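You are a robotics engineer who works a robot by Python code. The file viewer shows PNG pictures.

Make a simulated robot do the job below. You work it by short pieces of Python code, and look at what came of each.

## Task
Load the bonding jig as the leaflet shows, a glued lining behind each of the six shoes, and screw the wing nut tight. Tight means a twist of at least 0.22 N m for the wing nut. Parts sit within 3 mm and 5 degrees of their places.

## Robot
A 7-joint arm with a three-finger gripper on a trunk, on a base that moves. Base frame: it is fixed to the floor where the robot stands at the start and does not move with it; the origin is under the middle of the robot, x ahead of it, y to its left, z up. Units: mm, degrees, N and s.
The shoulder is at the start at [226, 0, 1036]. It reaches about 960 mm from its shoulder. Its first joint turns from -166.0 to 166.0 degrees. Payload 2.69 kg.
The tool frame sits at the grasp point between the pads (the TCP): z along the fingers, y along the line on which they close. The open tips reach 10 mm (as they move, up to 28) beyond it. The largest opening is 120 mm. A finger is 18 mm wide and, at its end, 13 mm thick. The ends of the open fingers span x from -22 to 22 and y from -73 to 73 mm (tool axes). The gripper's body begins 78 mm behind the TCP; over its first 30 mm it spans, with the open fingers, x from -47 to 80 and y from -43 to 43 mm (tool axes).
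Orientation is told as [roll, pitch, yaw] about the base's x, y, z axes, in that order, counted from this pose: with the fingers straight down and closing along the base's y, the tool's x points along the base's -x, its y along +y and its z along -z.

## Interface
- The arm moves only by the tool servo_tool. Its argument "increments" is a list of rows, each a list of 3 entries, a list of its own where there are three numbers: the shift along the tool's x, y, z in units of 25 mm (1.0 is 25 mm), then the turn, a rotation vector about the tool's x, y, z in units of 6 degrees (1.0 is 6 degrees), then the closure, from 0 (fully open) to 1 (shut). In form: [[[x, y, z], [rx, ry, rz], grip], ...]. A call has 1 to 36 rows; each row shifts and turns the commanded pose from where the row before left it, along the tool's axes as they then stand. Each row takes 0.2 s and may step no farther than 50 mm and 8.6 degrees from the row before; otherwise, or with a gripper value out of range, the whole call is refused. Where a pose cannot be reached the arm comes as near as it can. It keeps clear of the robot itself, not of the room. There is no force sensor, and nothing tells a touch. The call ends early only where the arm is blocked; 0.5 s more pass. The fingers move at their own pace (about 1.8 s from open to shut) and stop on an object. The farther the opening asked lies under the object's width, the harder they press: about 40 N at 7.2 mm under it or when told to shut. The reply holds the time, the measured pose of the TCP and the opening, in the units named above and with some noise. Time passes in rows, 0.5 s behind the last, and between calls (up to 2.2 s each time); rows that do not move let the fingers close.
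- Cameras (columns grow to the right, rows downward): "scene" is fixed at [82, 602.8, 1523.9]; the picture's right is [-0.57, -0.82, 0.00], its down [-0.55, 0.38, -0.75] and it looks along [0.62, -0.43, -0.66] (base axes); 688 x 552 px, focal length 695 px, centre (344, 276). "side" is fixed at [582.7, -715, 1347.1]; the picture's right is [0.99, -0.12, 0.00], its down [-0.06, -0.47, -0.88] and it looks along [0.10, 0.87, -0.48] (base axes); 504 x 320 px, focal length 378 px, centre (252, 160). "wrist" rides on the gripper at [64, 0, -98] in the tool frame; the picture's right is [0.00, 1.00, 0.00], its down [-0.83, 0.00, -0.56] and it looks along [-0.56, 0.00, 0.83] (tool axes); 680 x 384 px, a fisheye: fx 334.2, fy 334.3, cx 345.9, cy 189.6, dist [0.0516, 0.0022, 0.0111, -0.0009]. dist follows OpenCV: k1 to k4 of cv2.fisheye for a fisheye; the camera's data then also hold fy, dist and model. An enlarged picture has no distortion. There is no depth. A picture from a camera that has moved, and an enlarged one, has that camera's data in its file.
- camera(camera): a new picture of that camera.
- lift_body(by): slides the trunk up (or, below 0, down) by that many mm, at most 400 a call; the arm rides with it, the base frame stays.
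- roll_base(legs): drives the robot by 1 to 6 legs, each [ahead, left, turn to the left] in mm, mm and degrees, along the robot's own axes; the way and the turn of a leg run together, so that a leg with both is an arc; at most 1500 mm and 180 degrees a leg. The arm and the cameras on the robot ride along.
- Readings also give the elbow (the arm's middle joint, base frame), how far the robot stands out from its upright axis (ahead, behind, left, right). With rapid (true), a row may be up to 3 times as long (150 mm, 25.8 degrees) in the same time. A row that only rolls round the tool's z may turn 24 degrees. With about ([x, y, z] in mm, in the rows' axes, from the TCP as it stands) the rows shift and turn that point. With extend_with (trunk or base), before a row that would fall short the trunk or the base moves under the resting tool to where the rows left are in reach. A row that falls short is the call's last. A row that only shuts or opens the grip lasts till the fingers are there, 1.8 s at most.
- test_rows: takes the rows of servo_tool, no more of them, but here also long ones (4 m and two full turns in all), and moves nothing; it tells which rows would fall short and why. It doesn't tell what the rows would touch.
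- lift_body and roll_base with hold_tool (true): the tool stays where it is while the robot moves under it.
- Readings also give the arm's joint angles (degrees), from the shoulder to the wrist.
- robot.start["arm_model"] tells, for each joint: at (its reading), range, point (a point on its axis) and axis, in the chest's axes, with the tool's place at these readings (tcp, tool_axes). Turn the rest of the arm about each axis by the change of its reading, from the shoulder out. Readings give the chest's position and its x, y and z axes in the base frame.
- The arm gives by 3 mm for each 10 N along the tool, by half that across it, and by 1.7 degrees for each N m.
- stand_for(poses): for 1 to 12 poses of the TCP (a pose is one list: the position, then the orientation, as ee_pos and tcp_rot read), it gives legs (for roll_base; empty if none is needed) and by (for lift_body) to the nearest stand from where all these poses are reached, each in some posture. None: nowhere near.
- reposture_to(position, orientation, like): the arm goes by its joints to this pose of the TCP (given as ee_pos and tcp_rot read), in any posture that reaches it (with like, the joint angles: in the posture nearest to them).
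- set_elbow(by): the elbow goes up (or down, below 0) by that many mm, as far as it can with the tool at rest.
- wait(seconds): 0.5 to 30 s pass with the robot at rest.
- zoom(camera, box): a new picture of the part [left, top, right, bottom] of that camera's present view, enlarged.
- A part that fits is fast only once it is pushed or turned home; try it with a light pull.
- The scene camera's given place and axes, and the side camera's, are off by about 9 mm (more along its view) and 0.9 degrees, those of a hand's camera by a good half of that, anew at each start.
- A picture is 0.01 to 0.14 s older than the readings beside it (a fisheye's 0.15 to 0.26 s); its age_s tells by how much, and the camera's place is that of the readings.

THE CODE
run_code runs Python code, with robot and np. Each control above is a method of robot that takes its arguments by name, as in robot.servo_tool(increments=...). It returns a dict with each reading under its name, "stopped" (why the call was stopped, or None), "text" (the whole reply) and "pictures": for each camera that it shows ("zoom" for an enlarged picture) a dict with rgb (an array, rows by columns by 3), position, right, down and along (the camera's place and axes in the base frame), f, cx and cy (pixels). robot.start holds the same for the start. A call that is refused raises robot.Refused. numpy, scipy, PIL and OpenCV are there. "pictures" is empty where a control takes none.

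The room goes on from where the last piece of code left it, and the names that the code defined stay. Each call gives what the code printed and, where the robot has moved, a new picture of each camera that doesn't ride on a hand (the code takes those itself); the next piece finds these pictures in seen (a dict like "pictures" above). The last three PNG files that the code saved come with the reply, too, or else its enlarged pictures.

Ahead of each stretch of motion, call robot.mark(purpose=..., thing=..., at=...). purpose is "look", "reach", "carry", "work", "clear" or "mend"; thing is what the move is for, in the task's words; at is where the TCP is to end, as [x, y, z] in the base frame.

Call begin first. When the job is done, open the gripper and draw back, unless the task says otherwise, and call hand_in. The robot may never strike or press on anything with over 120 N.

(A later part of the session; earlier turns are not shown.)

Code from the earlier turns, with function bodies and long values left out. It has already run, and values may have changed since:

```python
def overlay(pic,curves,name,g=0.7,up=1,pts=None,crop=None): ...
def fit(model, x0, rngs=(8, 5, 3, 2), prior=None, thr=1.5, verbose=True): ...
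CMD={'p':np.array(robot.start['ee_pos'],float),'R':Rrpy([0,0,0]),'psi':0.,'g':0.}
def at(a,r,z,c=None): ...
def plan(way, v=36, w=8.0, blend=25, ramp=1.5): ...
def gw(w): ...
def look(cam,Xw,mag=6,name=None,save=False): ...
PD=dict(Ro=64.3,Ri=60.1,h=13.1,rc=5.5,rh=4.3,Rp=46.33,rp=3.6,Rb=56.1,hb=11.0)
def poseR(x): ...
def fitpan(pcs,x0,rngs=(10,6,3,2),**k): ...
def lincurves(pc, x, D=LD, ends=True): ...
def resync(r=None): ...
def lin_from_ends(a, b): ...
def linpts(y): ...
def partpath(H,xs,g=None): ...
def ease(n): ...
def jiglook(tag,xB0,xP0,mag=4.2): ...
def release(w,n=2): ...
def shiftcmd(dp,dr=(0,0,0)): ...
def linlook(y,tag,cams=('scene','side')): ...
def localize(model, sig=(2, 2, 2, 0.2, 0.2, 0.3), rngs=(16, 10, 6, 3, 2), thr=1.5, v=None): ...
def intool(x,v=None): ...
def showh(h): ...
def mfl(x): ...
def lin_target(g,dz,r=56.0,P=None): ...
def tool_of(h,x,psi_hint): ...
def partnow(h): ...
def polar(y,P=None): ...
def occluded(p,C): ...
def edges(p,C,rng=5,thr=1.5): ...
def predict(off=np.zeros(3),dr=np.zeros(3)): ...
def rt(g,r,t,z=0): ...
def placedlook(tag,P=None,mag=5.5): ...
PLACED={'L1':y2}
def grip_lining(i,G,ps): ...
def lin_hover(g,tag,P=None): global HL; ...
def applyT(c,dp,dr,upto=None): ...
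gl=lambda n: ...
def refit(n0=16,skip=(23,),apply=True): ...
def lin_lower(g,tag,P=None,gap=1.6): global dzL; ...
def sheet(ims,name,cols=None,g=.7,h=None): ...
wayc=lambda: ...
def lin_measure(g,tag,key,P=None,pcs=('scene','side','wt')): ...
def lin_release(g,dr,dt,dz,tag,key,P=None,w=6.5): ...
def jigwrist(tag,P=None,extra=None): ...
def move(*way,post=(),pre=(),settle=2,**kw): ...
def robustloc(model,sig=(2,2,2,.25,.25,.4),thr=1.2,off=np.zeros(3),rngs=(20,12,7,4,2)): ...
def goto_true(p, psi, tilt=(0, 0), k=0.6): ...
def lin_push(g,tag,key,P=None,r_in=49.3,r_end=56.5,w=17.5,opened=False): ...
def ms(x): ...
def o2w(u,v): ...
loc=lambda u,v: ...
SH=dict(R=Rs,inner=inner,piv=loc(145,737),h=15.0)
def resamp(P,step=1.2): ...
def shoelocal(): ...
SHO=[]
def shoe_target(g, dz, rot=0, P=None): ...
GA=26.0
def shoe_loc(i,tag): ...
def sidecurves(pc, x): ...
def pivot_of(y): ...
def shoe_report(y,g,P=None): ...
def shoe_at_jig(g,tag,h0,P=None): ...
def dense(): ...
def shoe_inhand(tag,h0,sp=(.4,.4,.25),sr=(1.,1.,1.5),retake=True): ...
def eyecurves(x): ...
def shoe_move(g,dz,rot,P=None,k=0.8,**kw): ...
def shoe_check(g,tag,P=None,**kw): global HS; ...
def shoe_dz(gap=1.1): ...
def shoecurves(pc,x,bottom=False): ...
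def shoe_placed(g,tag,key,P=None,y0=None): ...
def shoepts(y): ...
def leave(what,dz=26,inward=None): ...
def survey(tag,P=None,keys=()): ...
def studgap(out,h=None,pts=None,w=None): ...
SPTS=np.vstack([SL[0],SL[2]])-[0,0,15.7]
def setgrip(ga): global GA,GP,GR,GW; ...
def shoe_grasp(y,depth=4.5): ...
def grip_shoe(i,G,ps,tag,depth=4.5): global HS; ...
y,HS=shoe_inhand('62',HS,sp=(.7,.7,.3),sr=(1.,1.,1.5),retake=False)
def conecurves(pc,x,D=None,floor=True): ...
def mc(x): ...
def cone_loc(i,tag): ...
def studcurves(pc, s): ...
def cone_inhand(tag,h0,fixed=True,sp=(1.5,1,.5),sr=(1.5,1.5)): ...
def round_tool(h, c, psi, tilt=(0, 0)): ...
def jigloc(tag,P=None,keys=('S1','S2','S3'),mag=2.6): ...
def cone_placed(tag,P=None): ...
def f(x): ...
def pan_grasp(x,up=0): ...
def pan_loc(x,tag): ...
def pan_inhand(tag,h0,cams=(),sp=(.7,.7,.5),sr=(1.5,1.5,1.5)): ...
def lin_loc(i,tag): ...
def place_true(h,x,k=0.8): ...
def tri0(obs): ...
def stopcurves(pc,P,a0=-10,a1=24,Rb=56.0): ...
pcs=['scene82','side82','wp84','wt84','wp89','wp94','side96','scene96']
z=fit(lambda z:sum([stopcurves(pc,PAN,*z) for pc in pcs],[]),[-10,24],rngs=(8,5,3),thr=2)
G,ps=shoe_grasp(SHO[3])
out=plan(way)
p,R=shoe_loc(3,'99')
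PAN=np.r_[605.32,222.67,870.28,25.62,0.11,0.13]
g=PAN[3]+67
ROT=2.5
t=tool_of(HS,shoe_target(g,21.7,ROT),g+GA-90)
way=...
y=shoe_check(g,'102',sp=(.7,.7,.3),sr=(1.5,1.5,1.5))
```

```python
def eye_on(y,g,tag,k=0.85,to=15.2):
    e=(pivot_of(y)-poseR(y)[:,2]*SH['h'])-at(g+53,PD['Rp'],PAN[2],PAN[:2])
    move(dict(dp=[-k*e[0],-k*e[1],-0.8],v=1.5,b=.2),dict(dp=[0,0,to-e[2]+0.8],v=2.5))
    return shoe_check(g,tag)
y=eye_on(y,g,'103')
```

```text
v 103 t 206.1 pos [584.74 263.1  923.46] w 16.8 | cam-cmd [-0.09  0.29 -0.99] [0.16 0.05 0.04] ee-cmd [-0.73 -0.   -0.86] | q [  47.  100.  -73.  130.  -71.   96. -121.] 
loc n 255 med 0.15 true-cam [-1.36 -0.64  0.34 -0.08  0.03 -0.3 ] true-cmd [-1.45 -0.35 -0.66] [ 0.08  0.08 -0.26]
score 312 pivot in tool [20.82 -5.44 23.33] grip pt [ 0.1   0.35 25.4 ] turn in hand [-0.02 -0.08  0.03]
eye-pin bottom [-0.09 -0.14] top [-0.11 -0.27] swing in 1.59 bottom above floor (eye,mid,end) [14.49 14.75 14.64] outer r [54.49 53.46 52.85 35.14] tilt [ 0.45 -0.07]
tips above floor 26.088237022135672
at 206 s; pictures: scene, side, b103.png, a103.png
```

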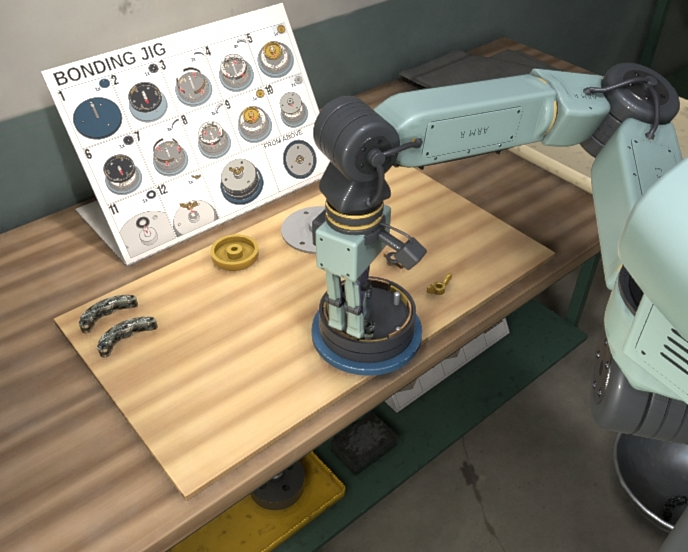

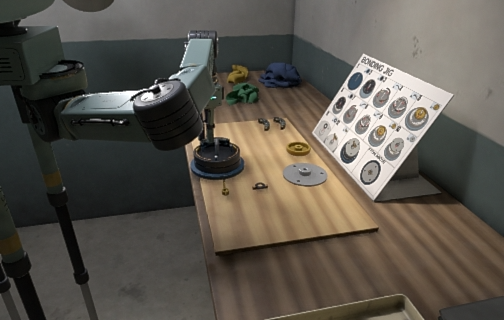

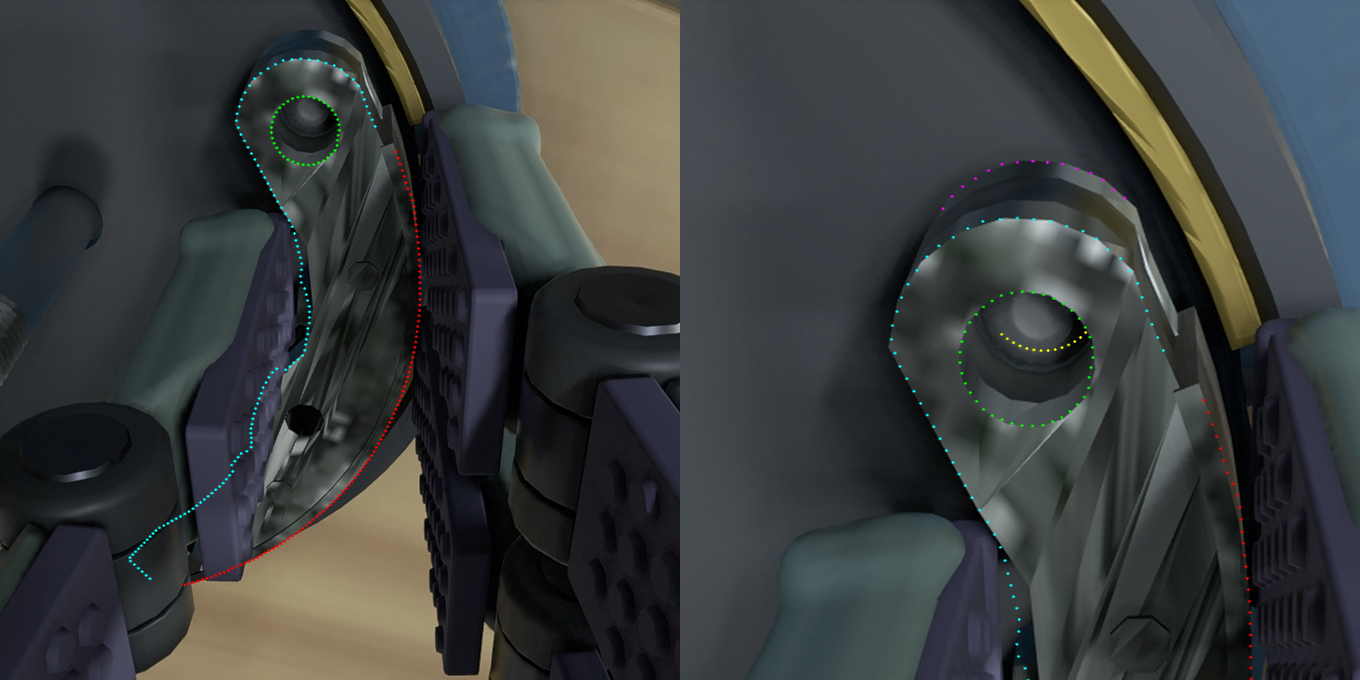

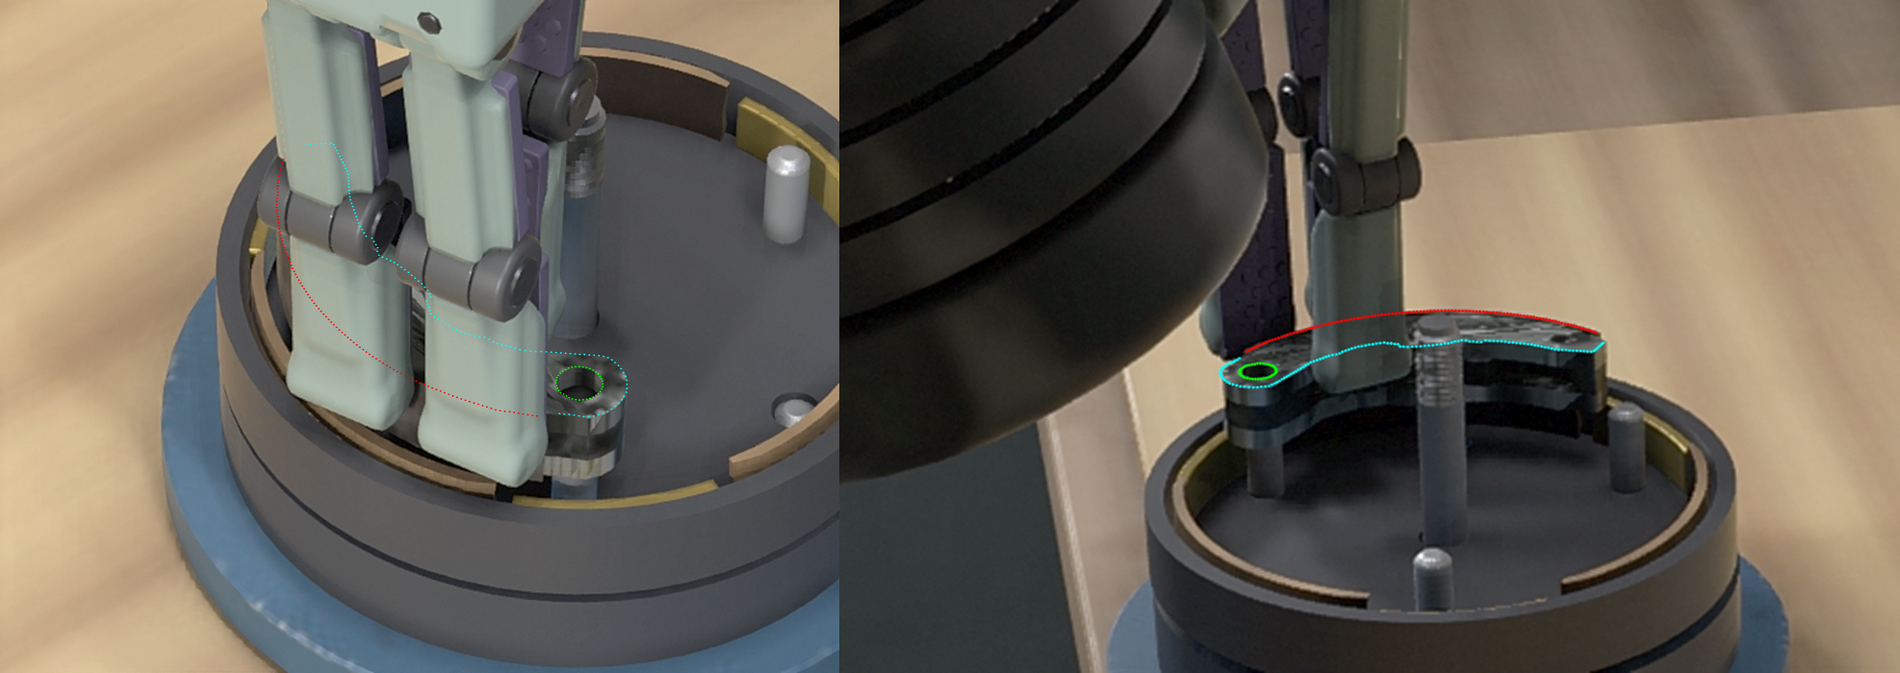

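```python
dz=shoe_dz(1.0);print(dz)
move(shoe_move(g,dz+0.6,1.6,k=1,v=3.5,b=0.5),shoe_move(g,dz,-0.8,k=1,v=1.5),w=2.5)
y=shoe_check(g,'104')
```

```text
3.6868957189375813
v 104 t 207.8 pos [584.75 264.41 911.28] w 16.8 | cam-cmd [ 0.38  0.48 -2.24] [-0.02  0.05 -0.02] ee-cmd [-1.07  0.57 -0.92] | q [  47.  100.  -75.  130.  -72.   96. -122.] 
loc n 232 med 0.15 true-cam [-1.29 -0.55  1.76  0.01  0.19 -0.22] true-cmd [-0.91 -0.07 -0.48] [-0.    0.24 -0.24]
score 321 pivot in tool [20.71 -5.44 23.72] grip pt [-0.02  0.36 25.59] turn in hand [-0.64 -0.39  0.03]
eye-pin bottom [0.54 0.46] top [0.57 0.28] swing in -0.79 bottom above floor (eye,mid,end) [3.53 3.79 3.49] outer r [54.96 55.51 55.61 37.18] tilt [0.66 0.12]
tips above floor 15.325545635300273
at 208 s; pictures: scene, side, b104.png, a104.png
```

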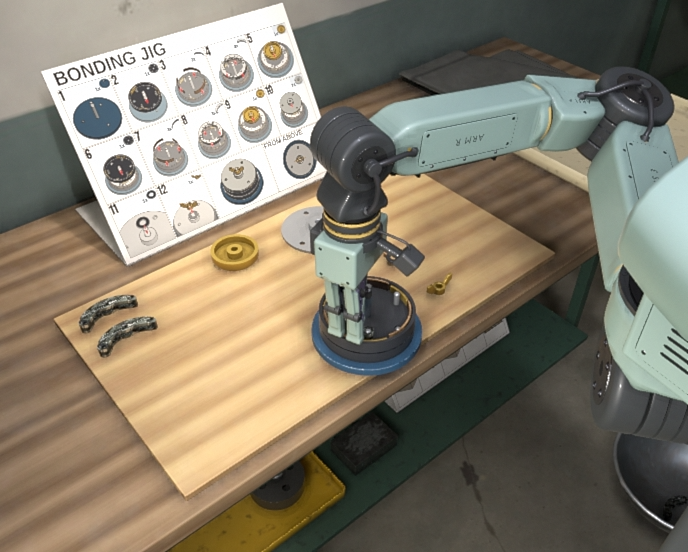

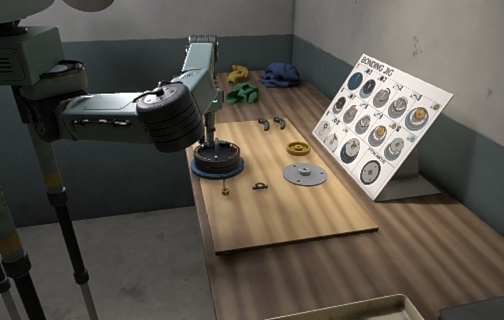

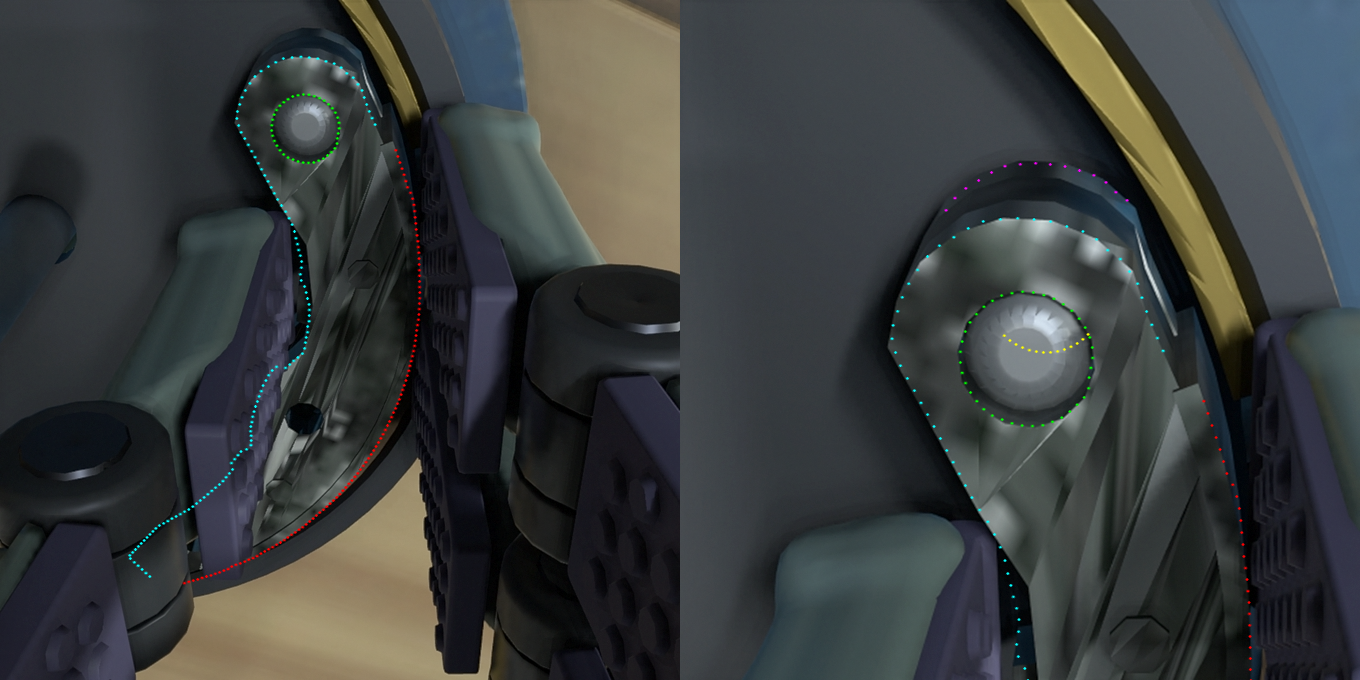

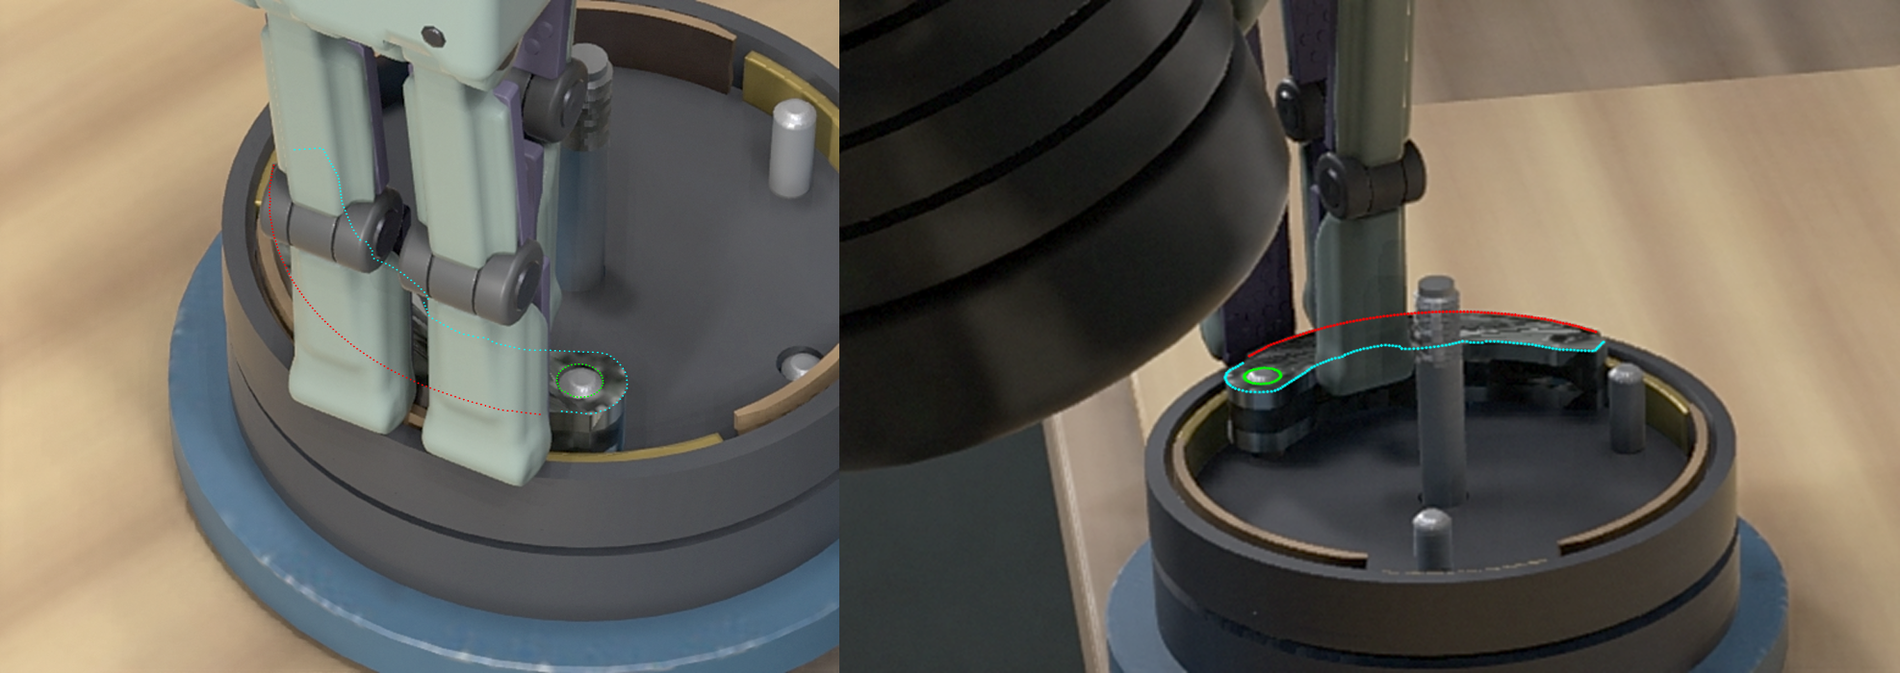

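```python
robot.mark(purpose='clear',thing='fourth shoe',at=list(map(float,CMD['p'])))
release(22.5)
y=shoe_placed(g,'105','S4')
```

```text
v 105 t 208.6 pos [584.67 264.43 911.3 ] w 21.9 | cam-cmd [ 0.3   0.5  -2.22] [-0.    0.04 -0.02] ee-cmd [-1.07  0.67 -0.92] | q [  47.  100.  -75.  130.  -72.   96. -122.] 
loc n 232 med 0.14 true-cam [-1.47 -0.33  1.65  0.04  0.13 -0.25] true-cmd [-1.16  0.18 -0.57] [ 0.04  0.17 -0.26]
score 214
eye-pin bottom [0.08 0.14] top [ 0.04 -0.07] swing in -1.31 bottom above floor (eye,mid,end) [0.39 0.85 0.7 ] outer r [55.14 55.52 55.44 37.19] tilt [ 0.76 -0.13]
at 209 s; pictures: scene, side, a105.png
```

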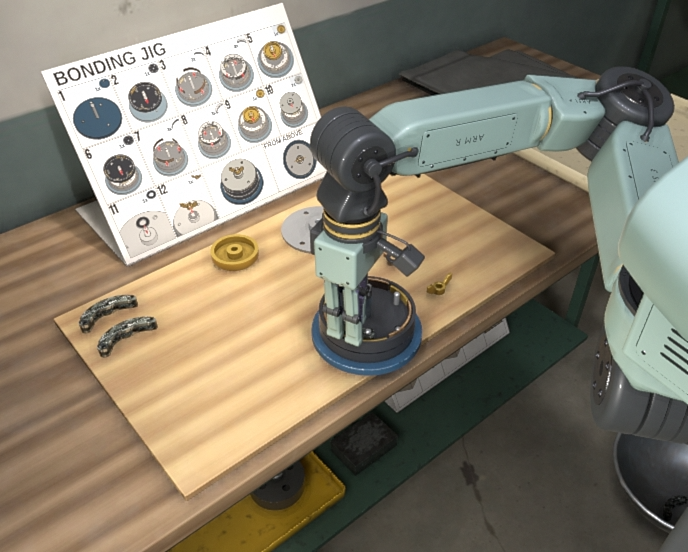

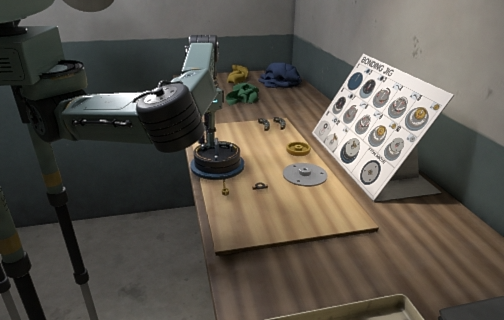

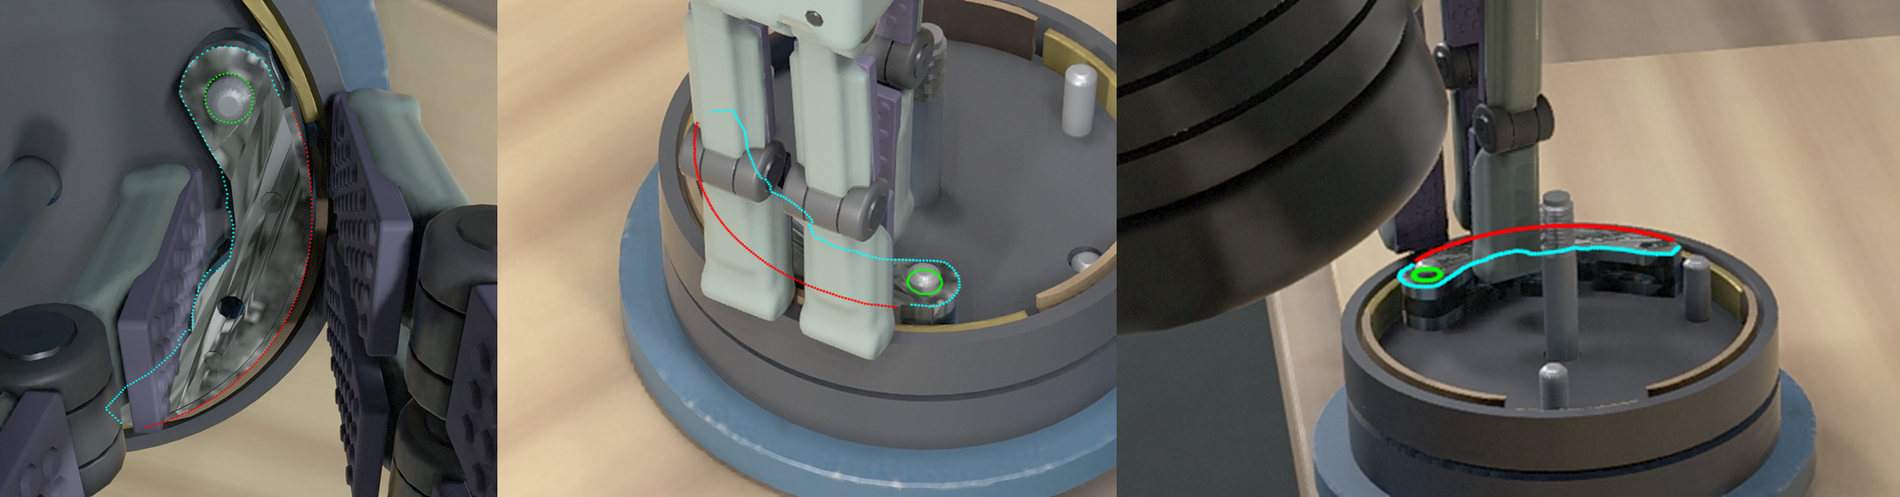

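```python
G,ps=shoe_grasp(SHO[4]);print(G,ps)
way=[dict(dp=[0,0,26],v=12,b=8),dict(p=[680,395,938],psi=-18,g=gw(27),b=30),dict(p=G+[-8,-10,45],psi=ps,tilt=(0,0),b=22),dict(p=G+[0,0,9],v=16)]
out=plan(way);print(len(out),studgap(out));assert studgap(out)>5
robot.mark(purpose='reach',thing='fifth shoe',at=list(map(float,G)))
move(*way,check=True)
p,R=shoe_loc(4,'106');print(p-G)
survey('106',keys=[('S4',92.6)]);x=fitpan(['scene106','side106'],PAN,rngs=(3,2))
```

```text
[783.84 515.3  871.59] -61.85432966516038
17 16.54306038161193
v 106 t 212.5 pos [785.68 515.04 878.42] w 27.1 | cam-cmd [ 1.85 -0.26 -2.17] [0.   0.14 0.13] ee-cmd [ 1.16 -1.1  -0.99] | q [ -4. 103. -98.  63. -75.  89. -52.] 
loc n 181 med 0.2 true-cam [-1.03  0.55  0.68  0.04 -0.04 -0.18] true-cmd [ 0.82  0.29 -1.48] [ 0.04  0.1  -0.05]
[0.82 0.29 7.52]
S4 224 eye-pin bottom [0.26 1.26] top [0.32 0.33] swing in -1.69 bottom above floor (eye,mid,end) [0.05 1.63 0.39] outer r [55.32 56.1  56.23 37.81] tilt [3.4  0.24]
fit n 448 med 0.42 [605.53 222.82 870.28  25.7    0.16   0.24]
at 213 s; pictures: scene, side, b106.png, a106.png
```

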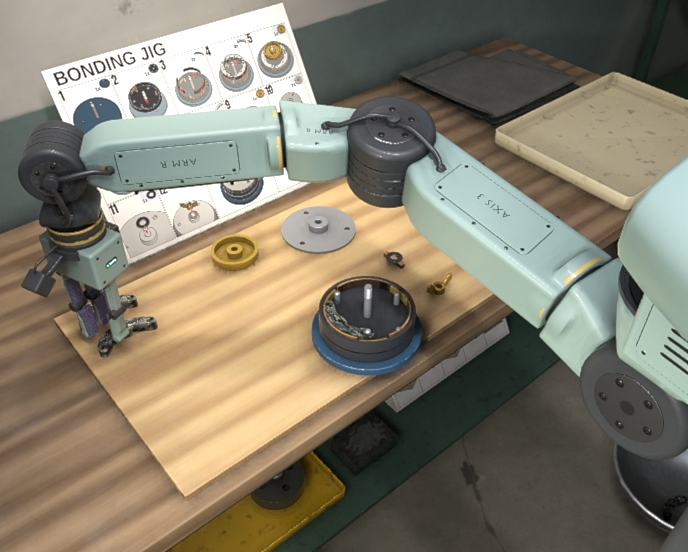

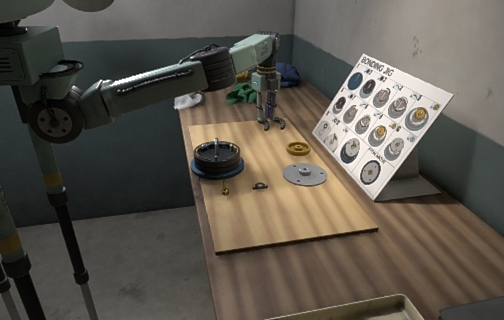

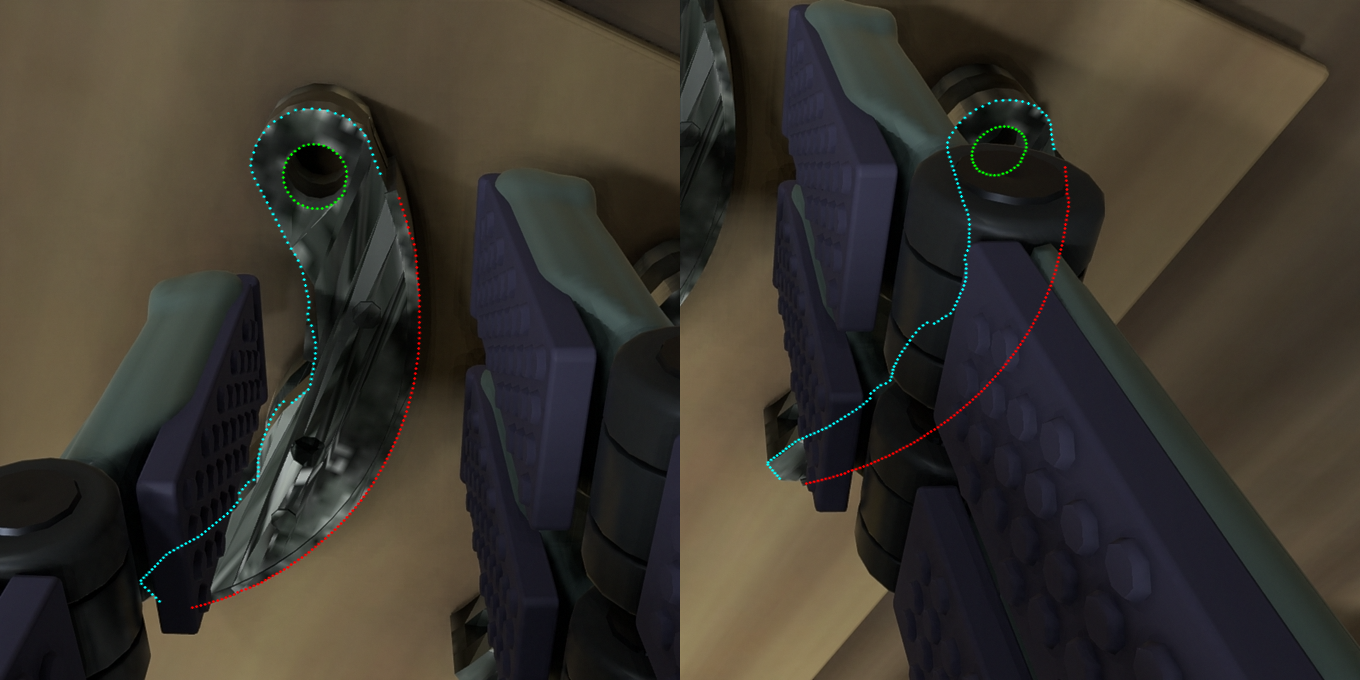

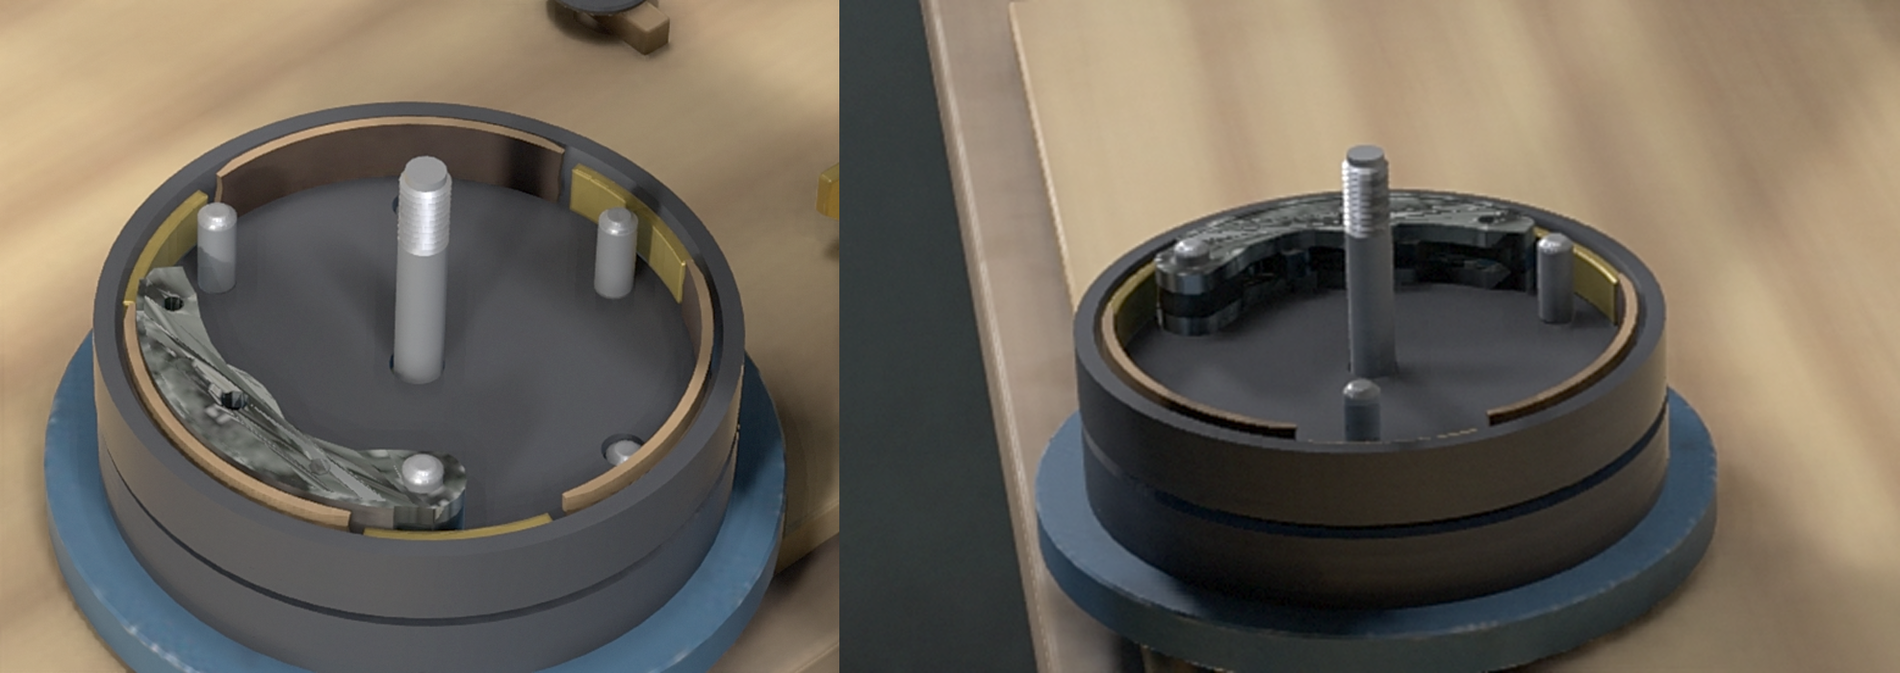

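```python
PAN=np.r_[605.48,222.78,870.28,25.65,0.11,0.13]
grip_shoe(4,G,ps,'107')
g=PAN[3]-53;ROT=2.8
t=tool_of(HS,shoe_target(g,21.7,ROT),g+GA-90);print(t)
way=[dict(dp=[0,0,22],v=14,b=12),dict(p=[715,370,948],psi=-78,b=40),dict(p=t['p']+[12,20,12],psi=t['psi']+1,tilt=t['tilt'],b=14),dict(p=t['p'],psi=t['psi'],v=8)]
print(studgap(plan(way),HS,SPTS,16.3));assert studgap(plan(way),HS,SPTS,16.3)>5
robot.mark(purpose='carry',thing='fifth shoe',at=list(map(float,t['p']-[0,0,19])))
move(*way,check=True)
y=shoe_check(g,'109',sp=(.7,.7,.3),sr=(1.5,1.5,1.5))
```

```text
v 107 t 213.6 pos [784.3  514.39 871.4 ] w 27.1 | cam-cmd [ 1.12 -0.68 -1.38] [0.24 0.26 0.08] ee-cmd [-0.68  0.42 -0.78] | q [ -3. 103. -98.  64. -75.  88. -52.] 
loc n 186 med 0.14 true-cam [-1.16  0.39  0.78  0.01  0.02  0.15] true-cmd [-0.04 -0.29 -0.6 ] [0.26 0.27 0.23]
tool-G [-0.69 -0.52  0.59] depth 3.9136037622809
v 108 t 214.8 pos [784.38 514.43 871.4 ] w 16.4 | cam-cmd [ 1.2  -0.65 -1.38] [0.26 0.23 0.1 ] ee-cmd [-0.68  0.42 -0.78] | q [ -3. 103. -98.  64. -75.  88. -52.] 
{'p': array([650.88, 222.1 , 931.46]), 'psi': np.float64(-93.88257964103575), 'tilt': array([0.29, 0.04])}
17.957815040256357
v 109 t 218.3 pos [650.4  220.77 930.63] w 16.4 | cam-cmd [-0.48 -1.34 -0.83] [ 0.02 -0.32  0.24] ee-cmd [ 0.72 -3.1  -0.66] | q [ 52. 107. -79. 120. -70.  90. -17.] 
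loc n 214 med 0.16 true-cam [-0.12 -0.3   0.12  0.07  0.34 -0.08] true-cmd [-0.59 -1.64 -0.71] [0.09 0.02 0.15]
score 336 pivot in tool [20.57 -5.27 24.2 ] grip pt [-0.2   0.33 26.29] turn in hand [ 0.31 -0.08 -1.04]
eye-pin bottom [-1.07 -1.36] top [-0.98 -1.37] swing in 1.61 bottom above floor (eye,mid,end) [20.71 20.65 20.86] outer r [53.42 53.52 54.01 35.19] tilt [0.03 0.33]
tips above floor 33.06611265208085
at 218 s; pictures: scene, side, b107.png, b109.png, a109.png
```

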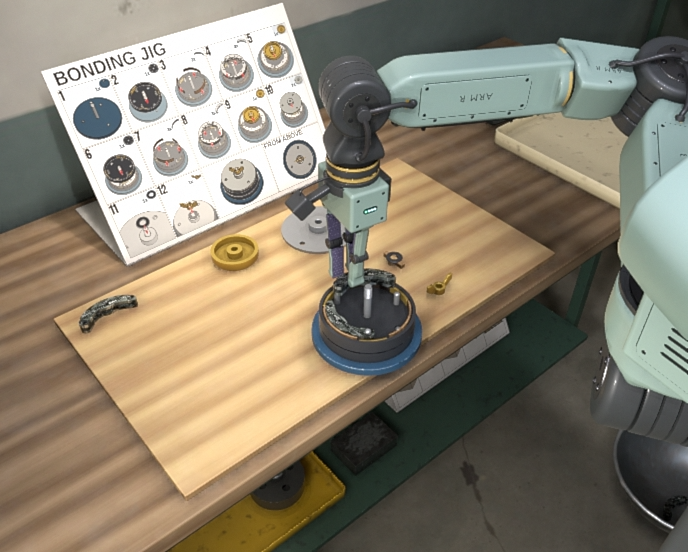

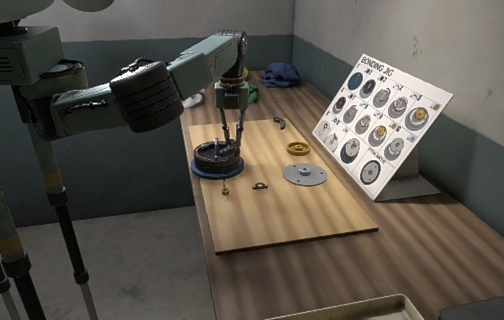

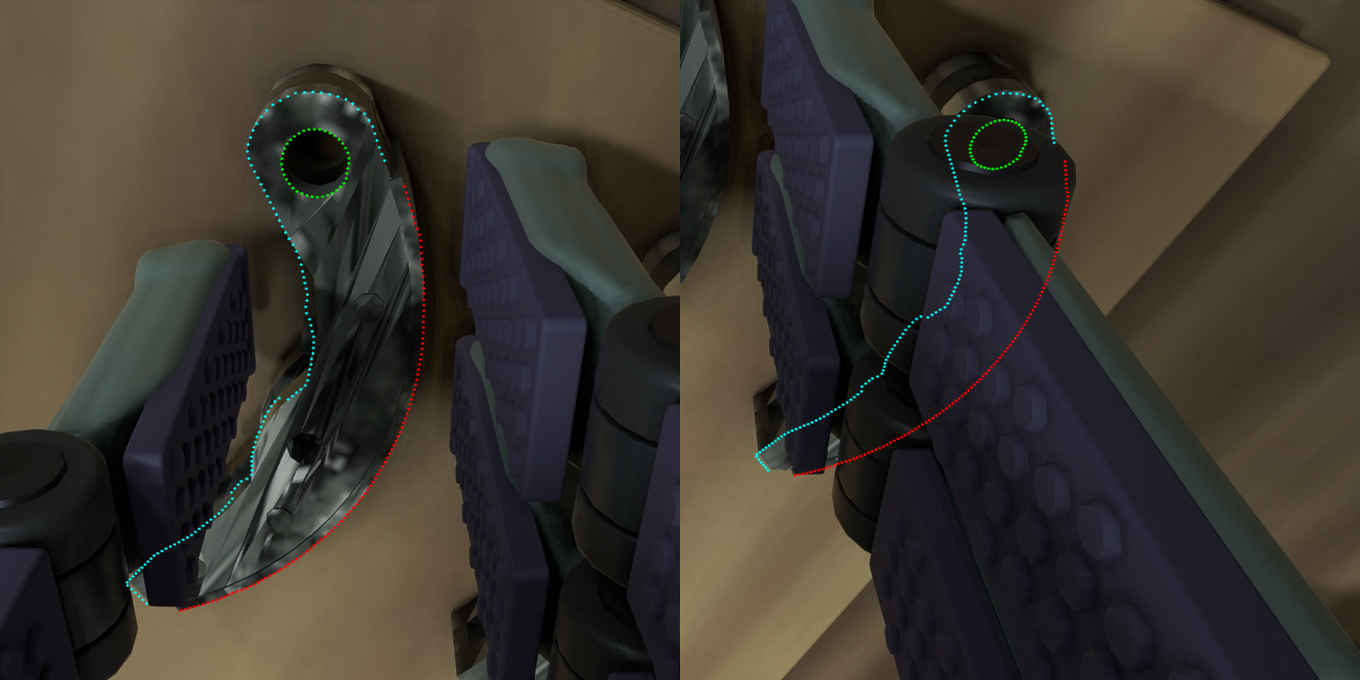

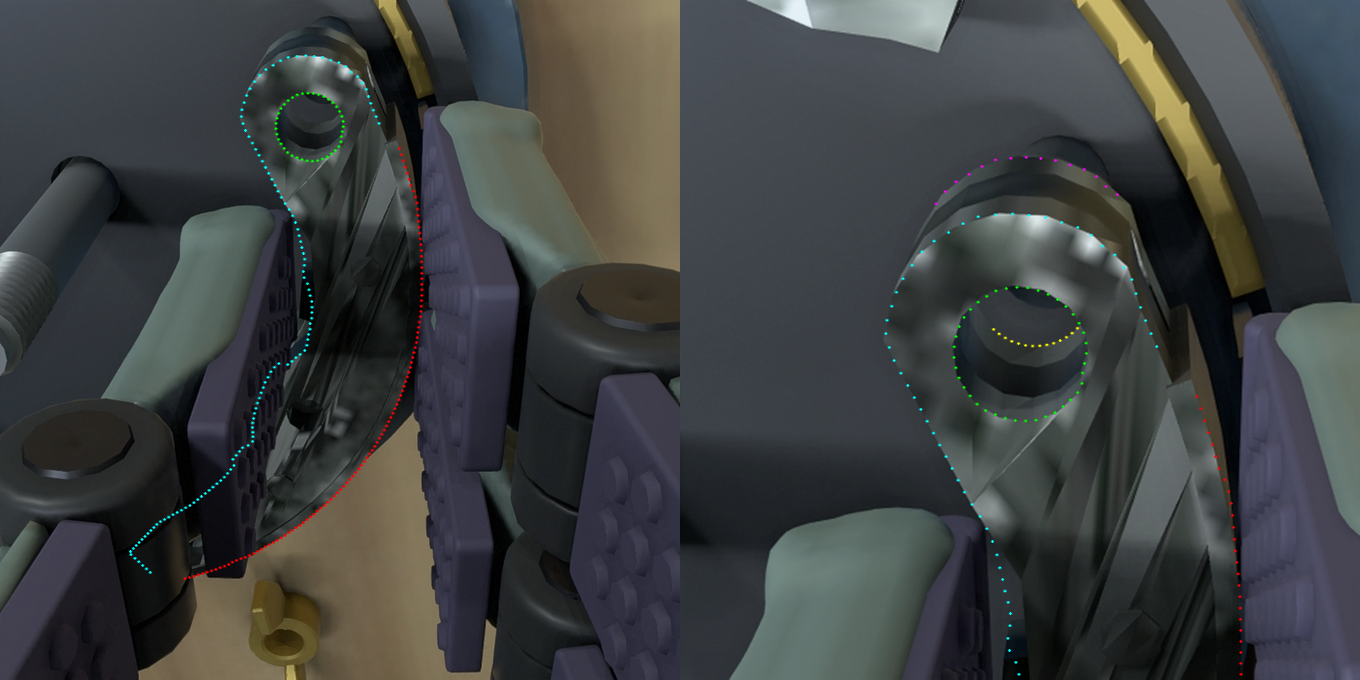

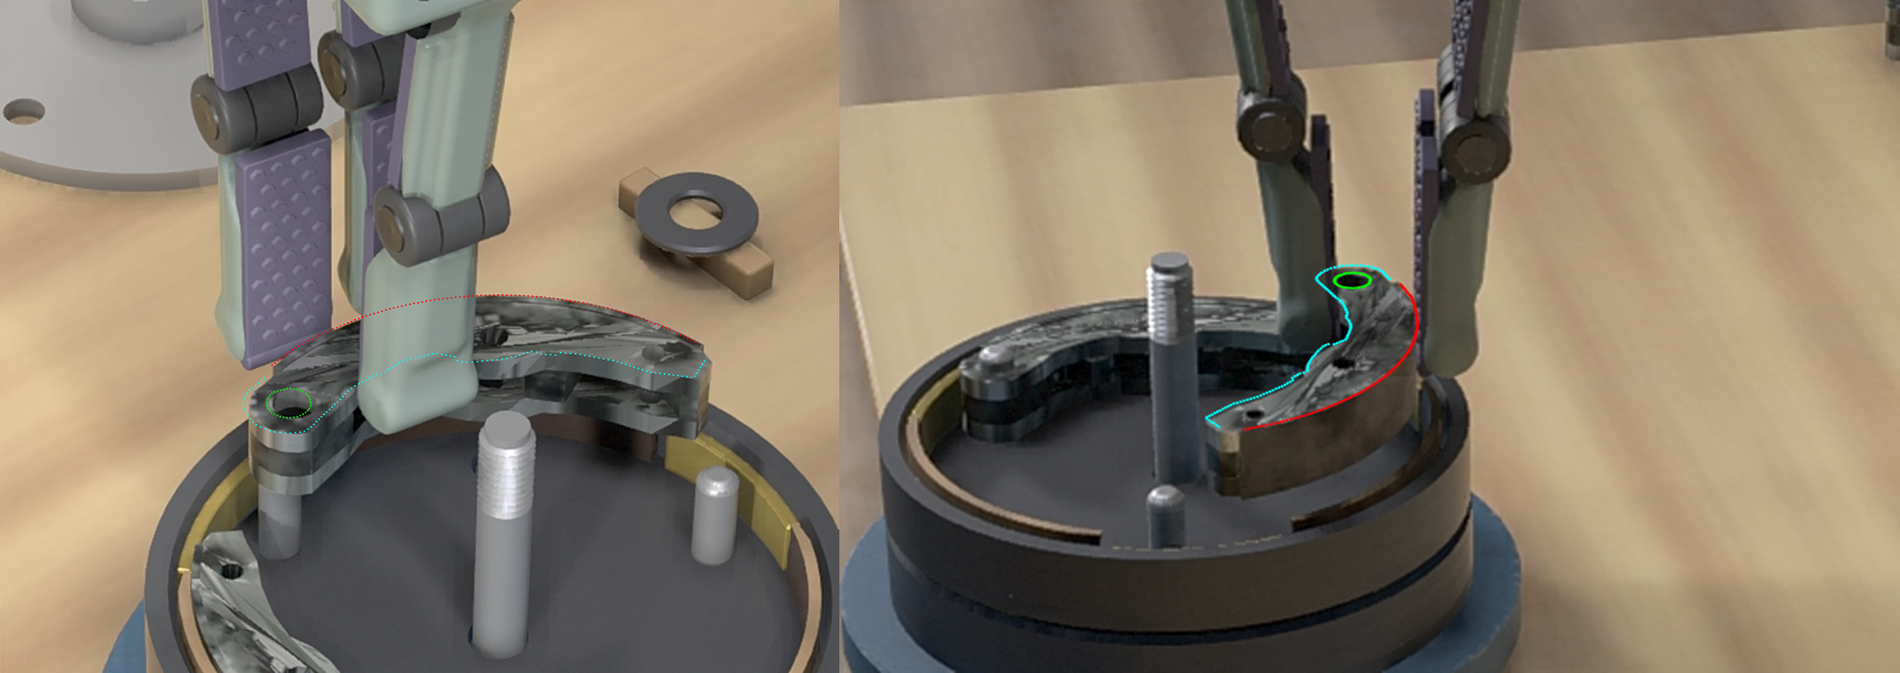

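```python
y=eye_on(y,g,'110',k=0.85,to=15.6)
```

```text
v 110 t 219.8 pos [651.77 222.47 926.11] w 16.4 | cam-cmd [-0.02 -0.8  -0.24] [-0.04 -0.21  0.19] ee-cmd [-0.79 -0.36  0.35] | q [ 52. 107. -79. 120. -70.  90. -16.] 
loc n 237 med 0.15 true-cam [-1.04 -0.37  0.01  0.09  0.15 -0.18] true-cmd [-1.06 -1.17 -0.23] [ 0.05 -0.06  0.01]
score 403 pivot in tool [20.52 -5.28 24.41] grip pt [-0.23  0.38 26.48] turn in hand [-0.5   0.07 -0.13]
eye-pin bottom [-0.4   0.21] top [-0.47  0.2 ] swing in 1.62 bottom above floor (eye,mid,end) [15.85 15.84 15.66] outer r [54.19 53.2  52.74 34.88] tilt [ 0.03 -0.25]
tips above floor 28.428091435695023
at 220 s; pictures: scene, side, b110.png, a110.png
```

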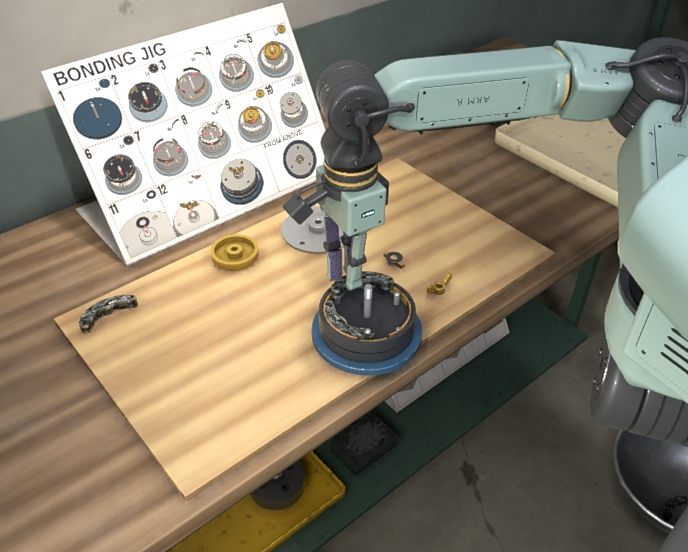

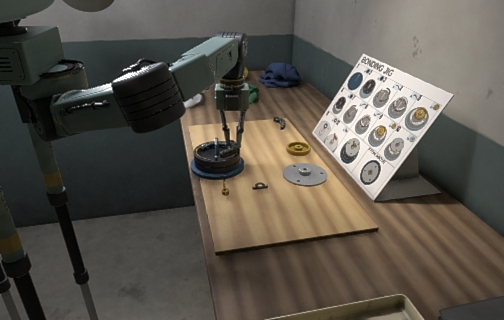

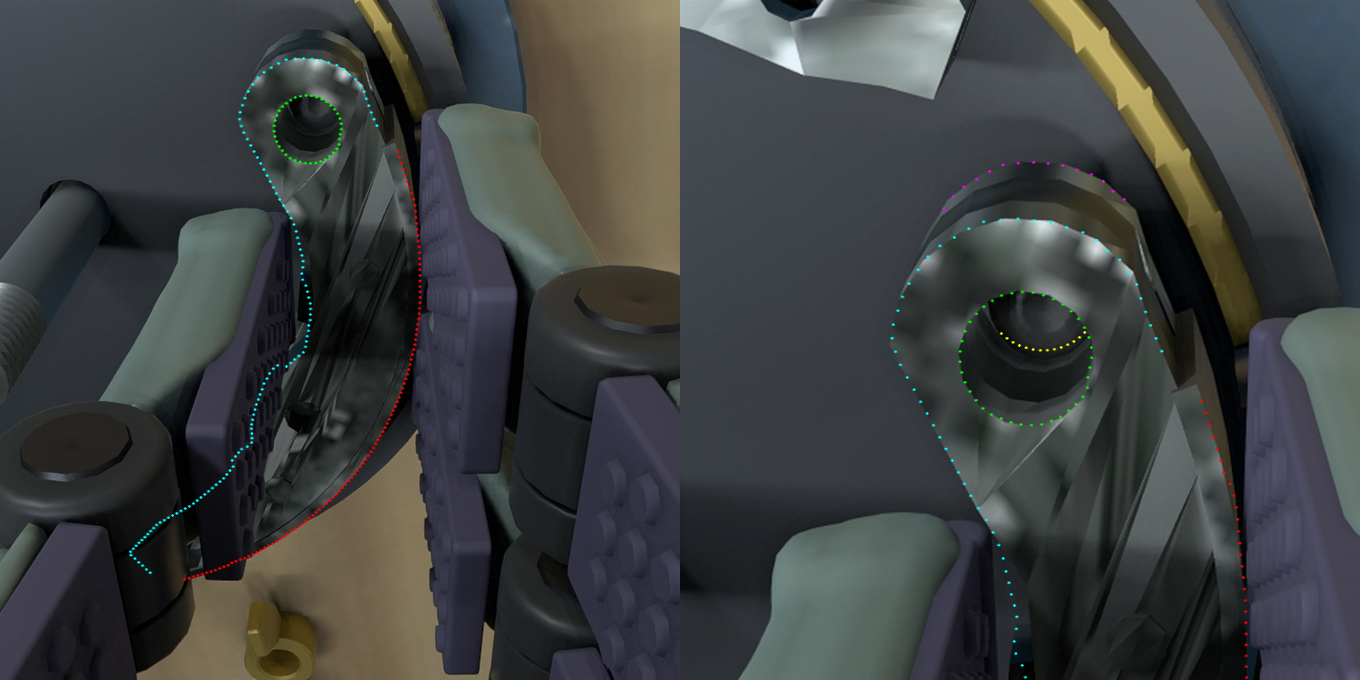

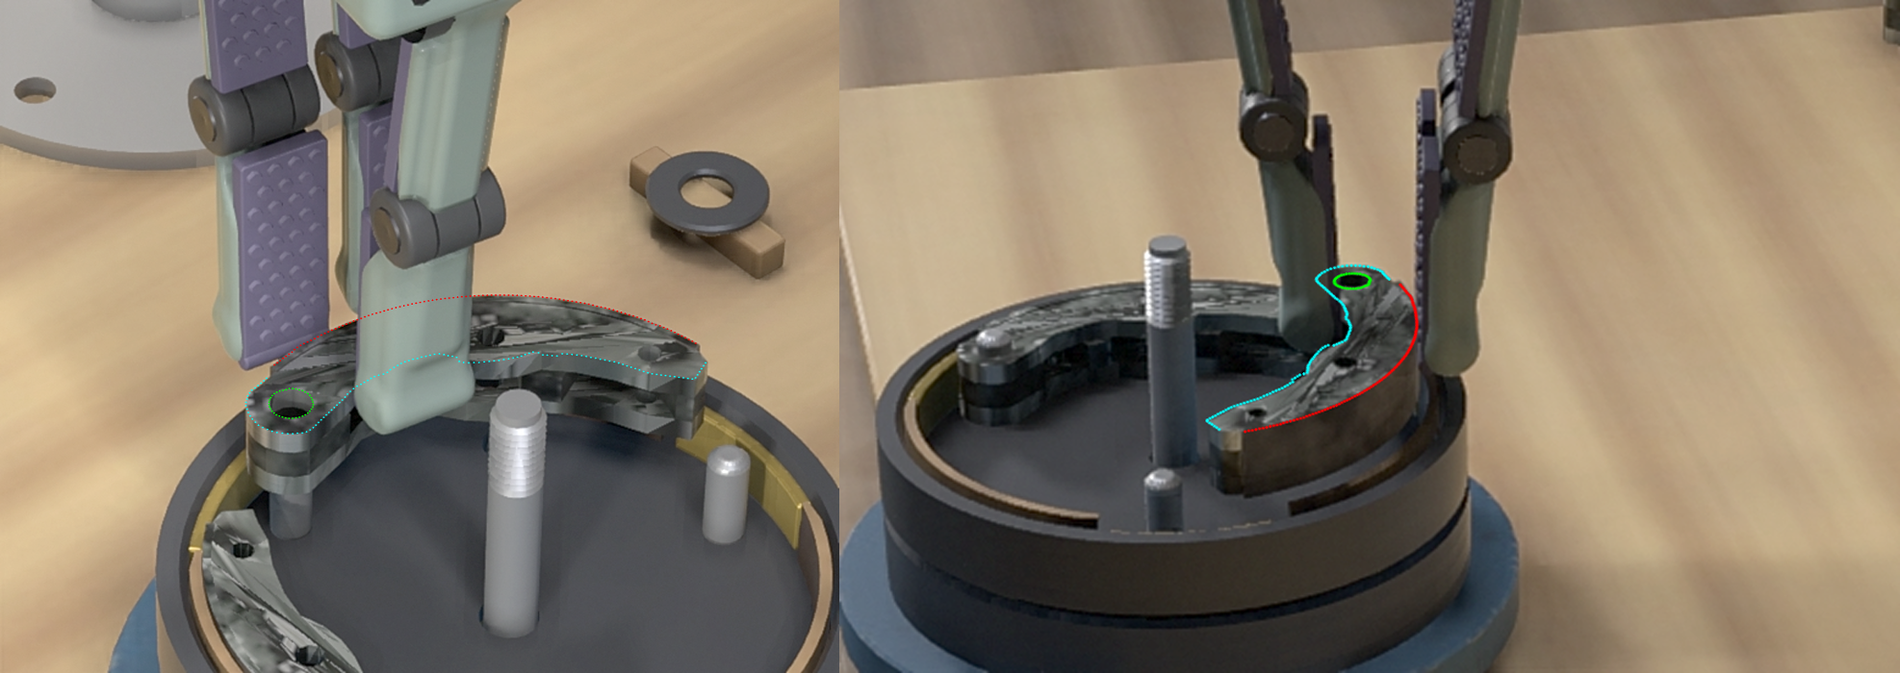

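```python
dz=shoe_dz(1.0);print(dz)
move(shoe_move(g,dz+0.6,1.8,k=1,v=3.5,b=0.5),shoe_move(g,dz,-0.9,k=1,v=1.5),w=2.5)
y=shoe_check(g,'111')
```

```text
2.6069781867668986
v 111 t 221.7 pos [651.99 221.73 912.98] w 16.4 | cam-cmd [-1.29 -1.54 -0.12] [0.05 0.11 0.12] ee-cmd [-1.08 -0.47 -0.1 ] | q [ 52. 106. -81. 120. -71.  90. -19.] 
loc n 223 med 0.16 true-cam [-0.07  0.26 -0.5  -0.01  0.17 -0.18] true-cmd [-1.36 -1.28 -0.63] [ 0.04  0.28 -0.07]
score 354 pivot in tool [20.54 -5.26 24.32] grip pt [-0.21  0.39 26.39] turn in hand [-0.15  0.06  0.05]
eye-pin bottom [-0.45 -0.08] top [-0.39 -0.09] swing in -0.77 bottom above floor (eye,mid,end) [2.33 2.27 2.37] outer r [54.71 54.94 54.96 36.61] tilt [0.05 0.19]
tips above floor 14.792009957917912
at 222 s; pictures: scene, side, b111.png, a111.png
```

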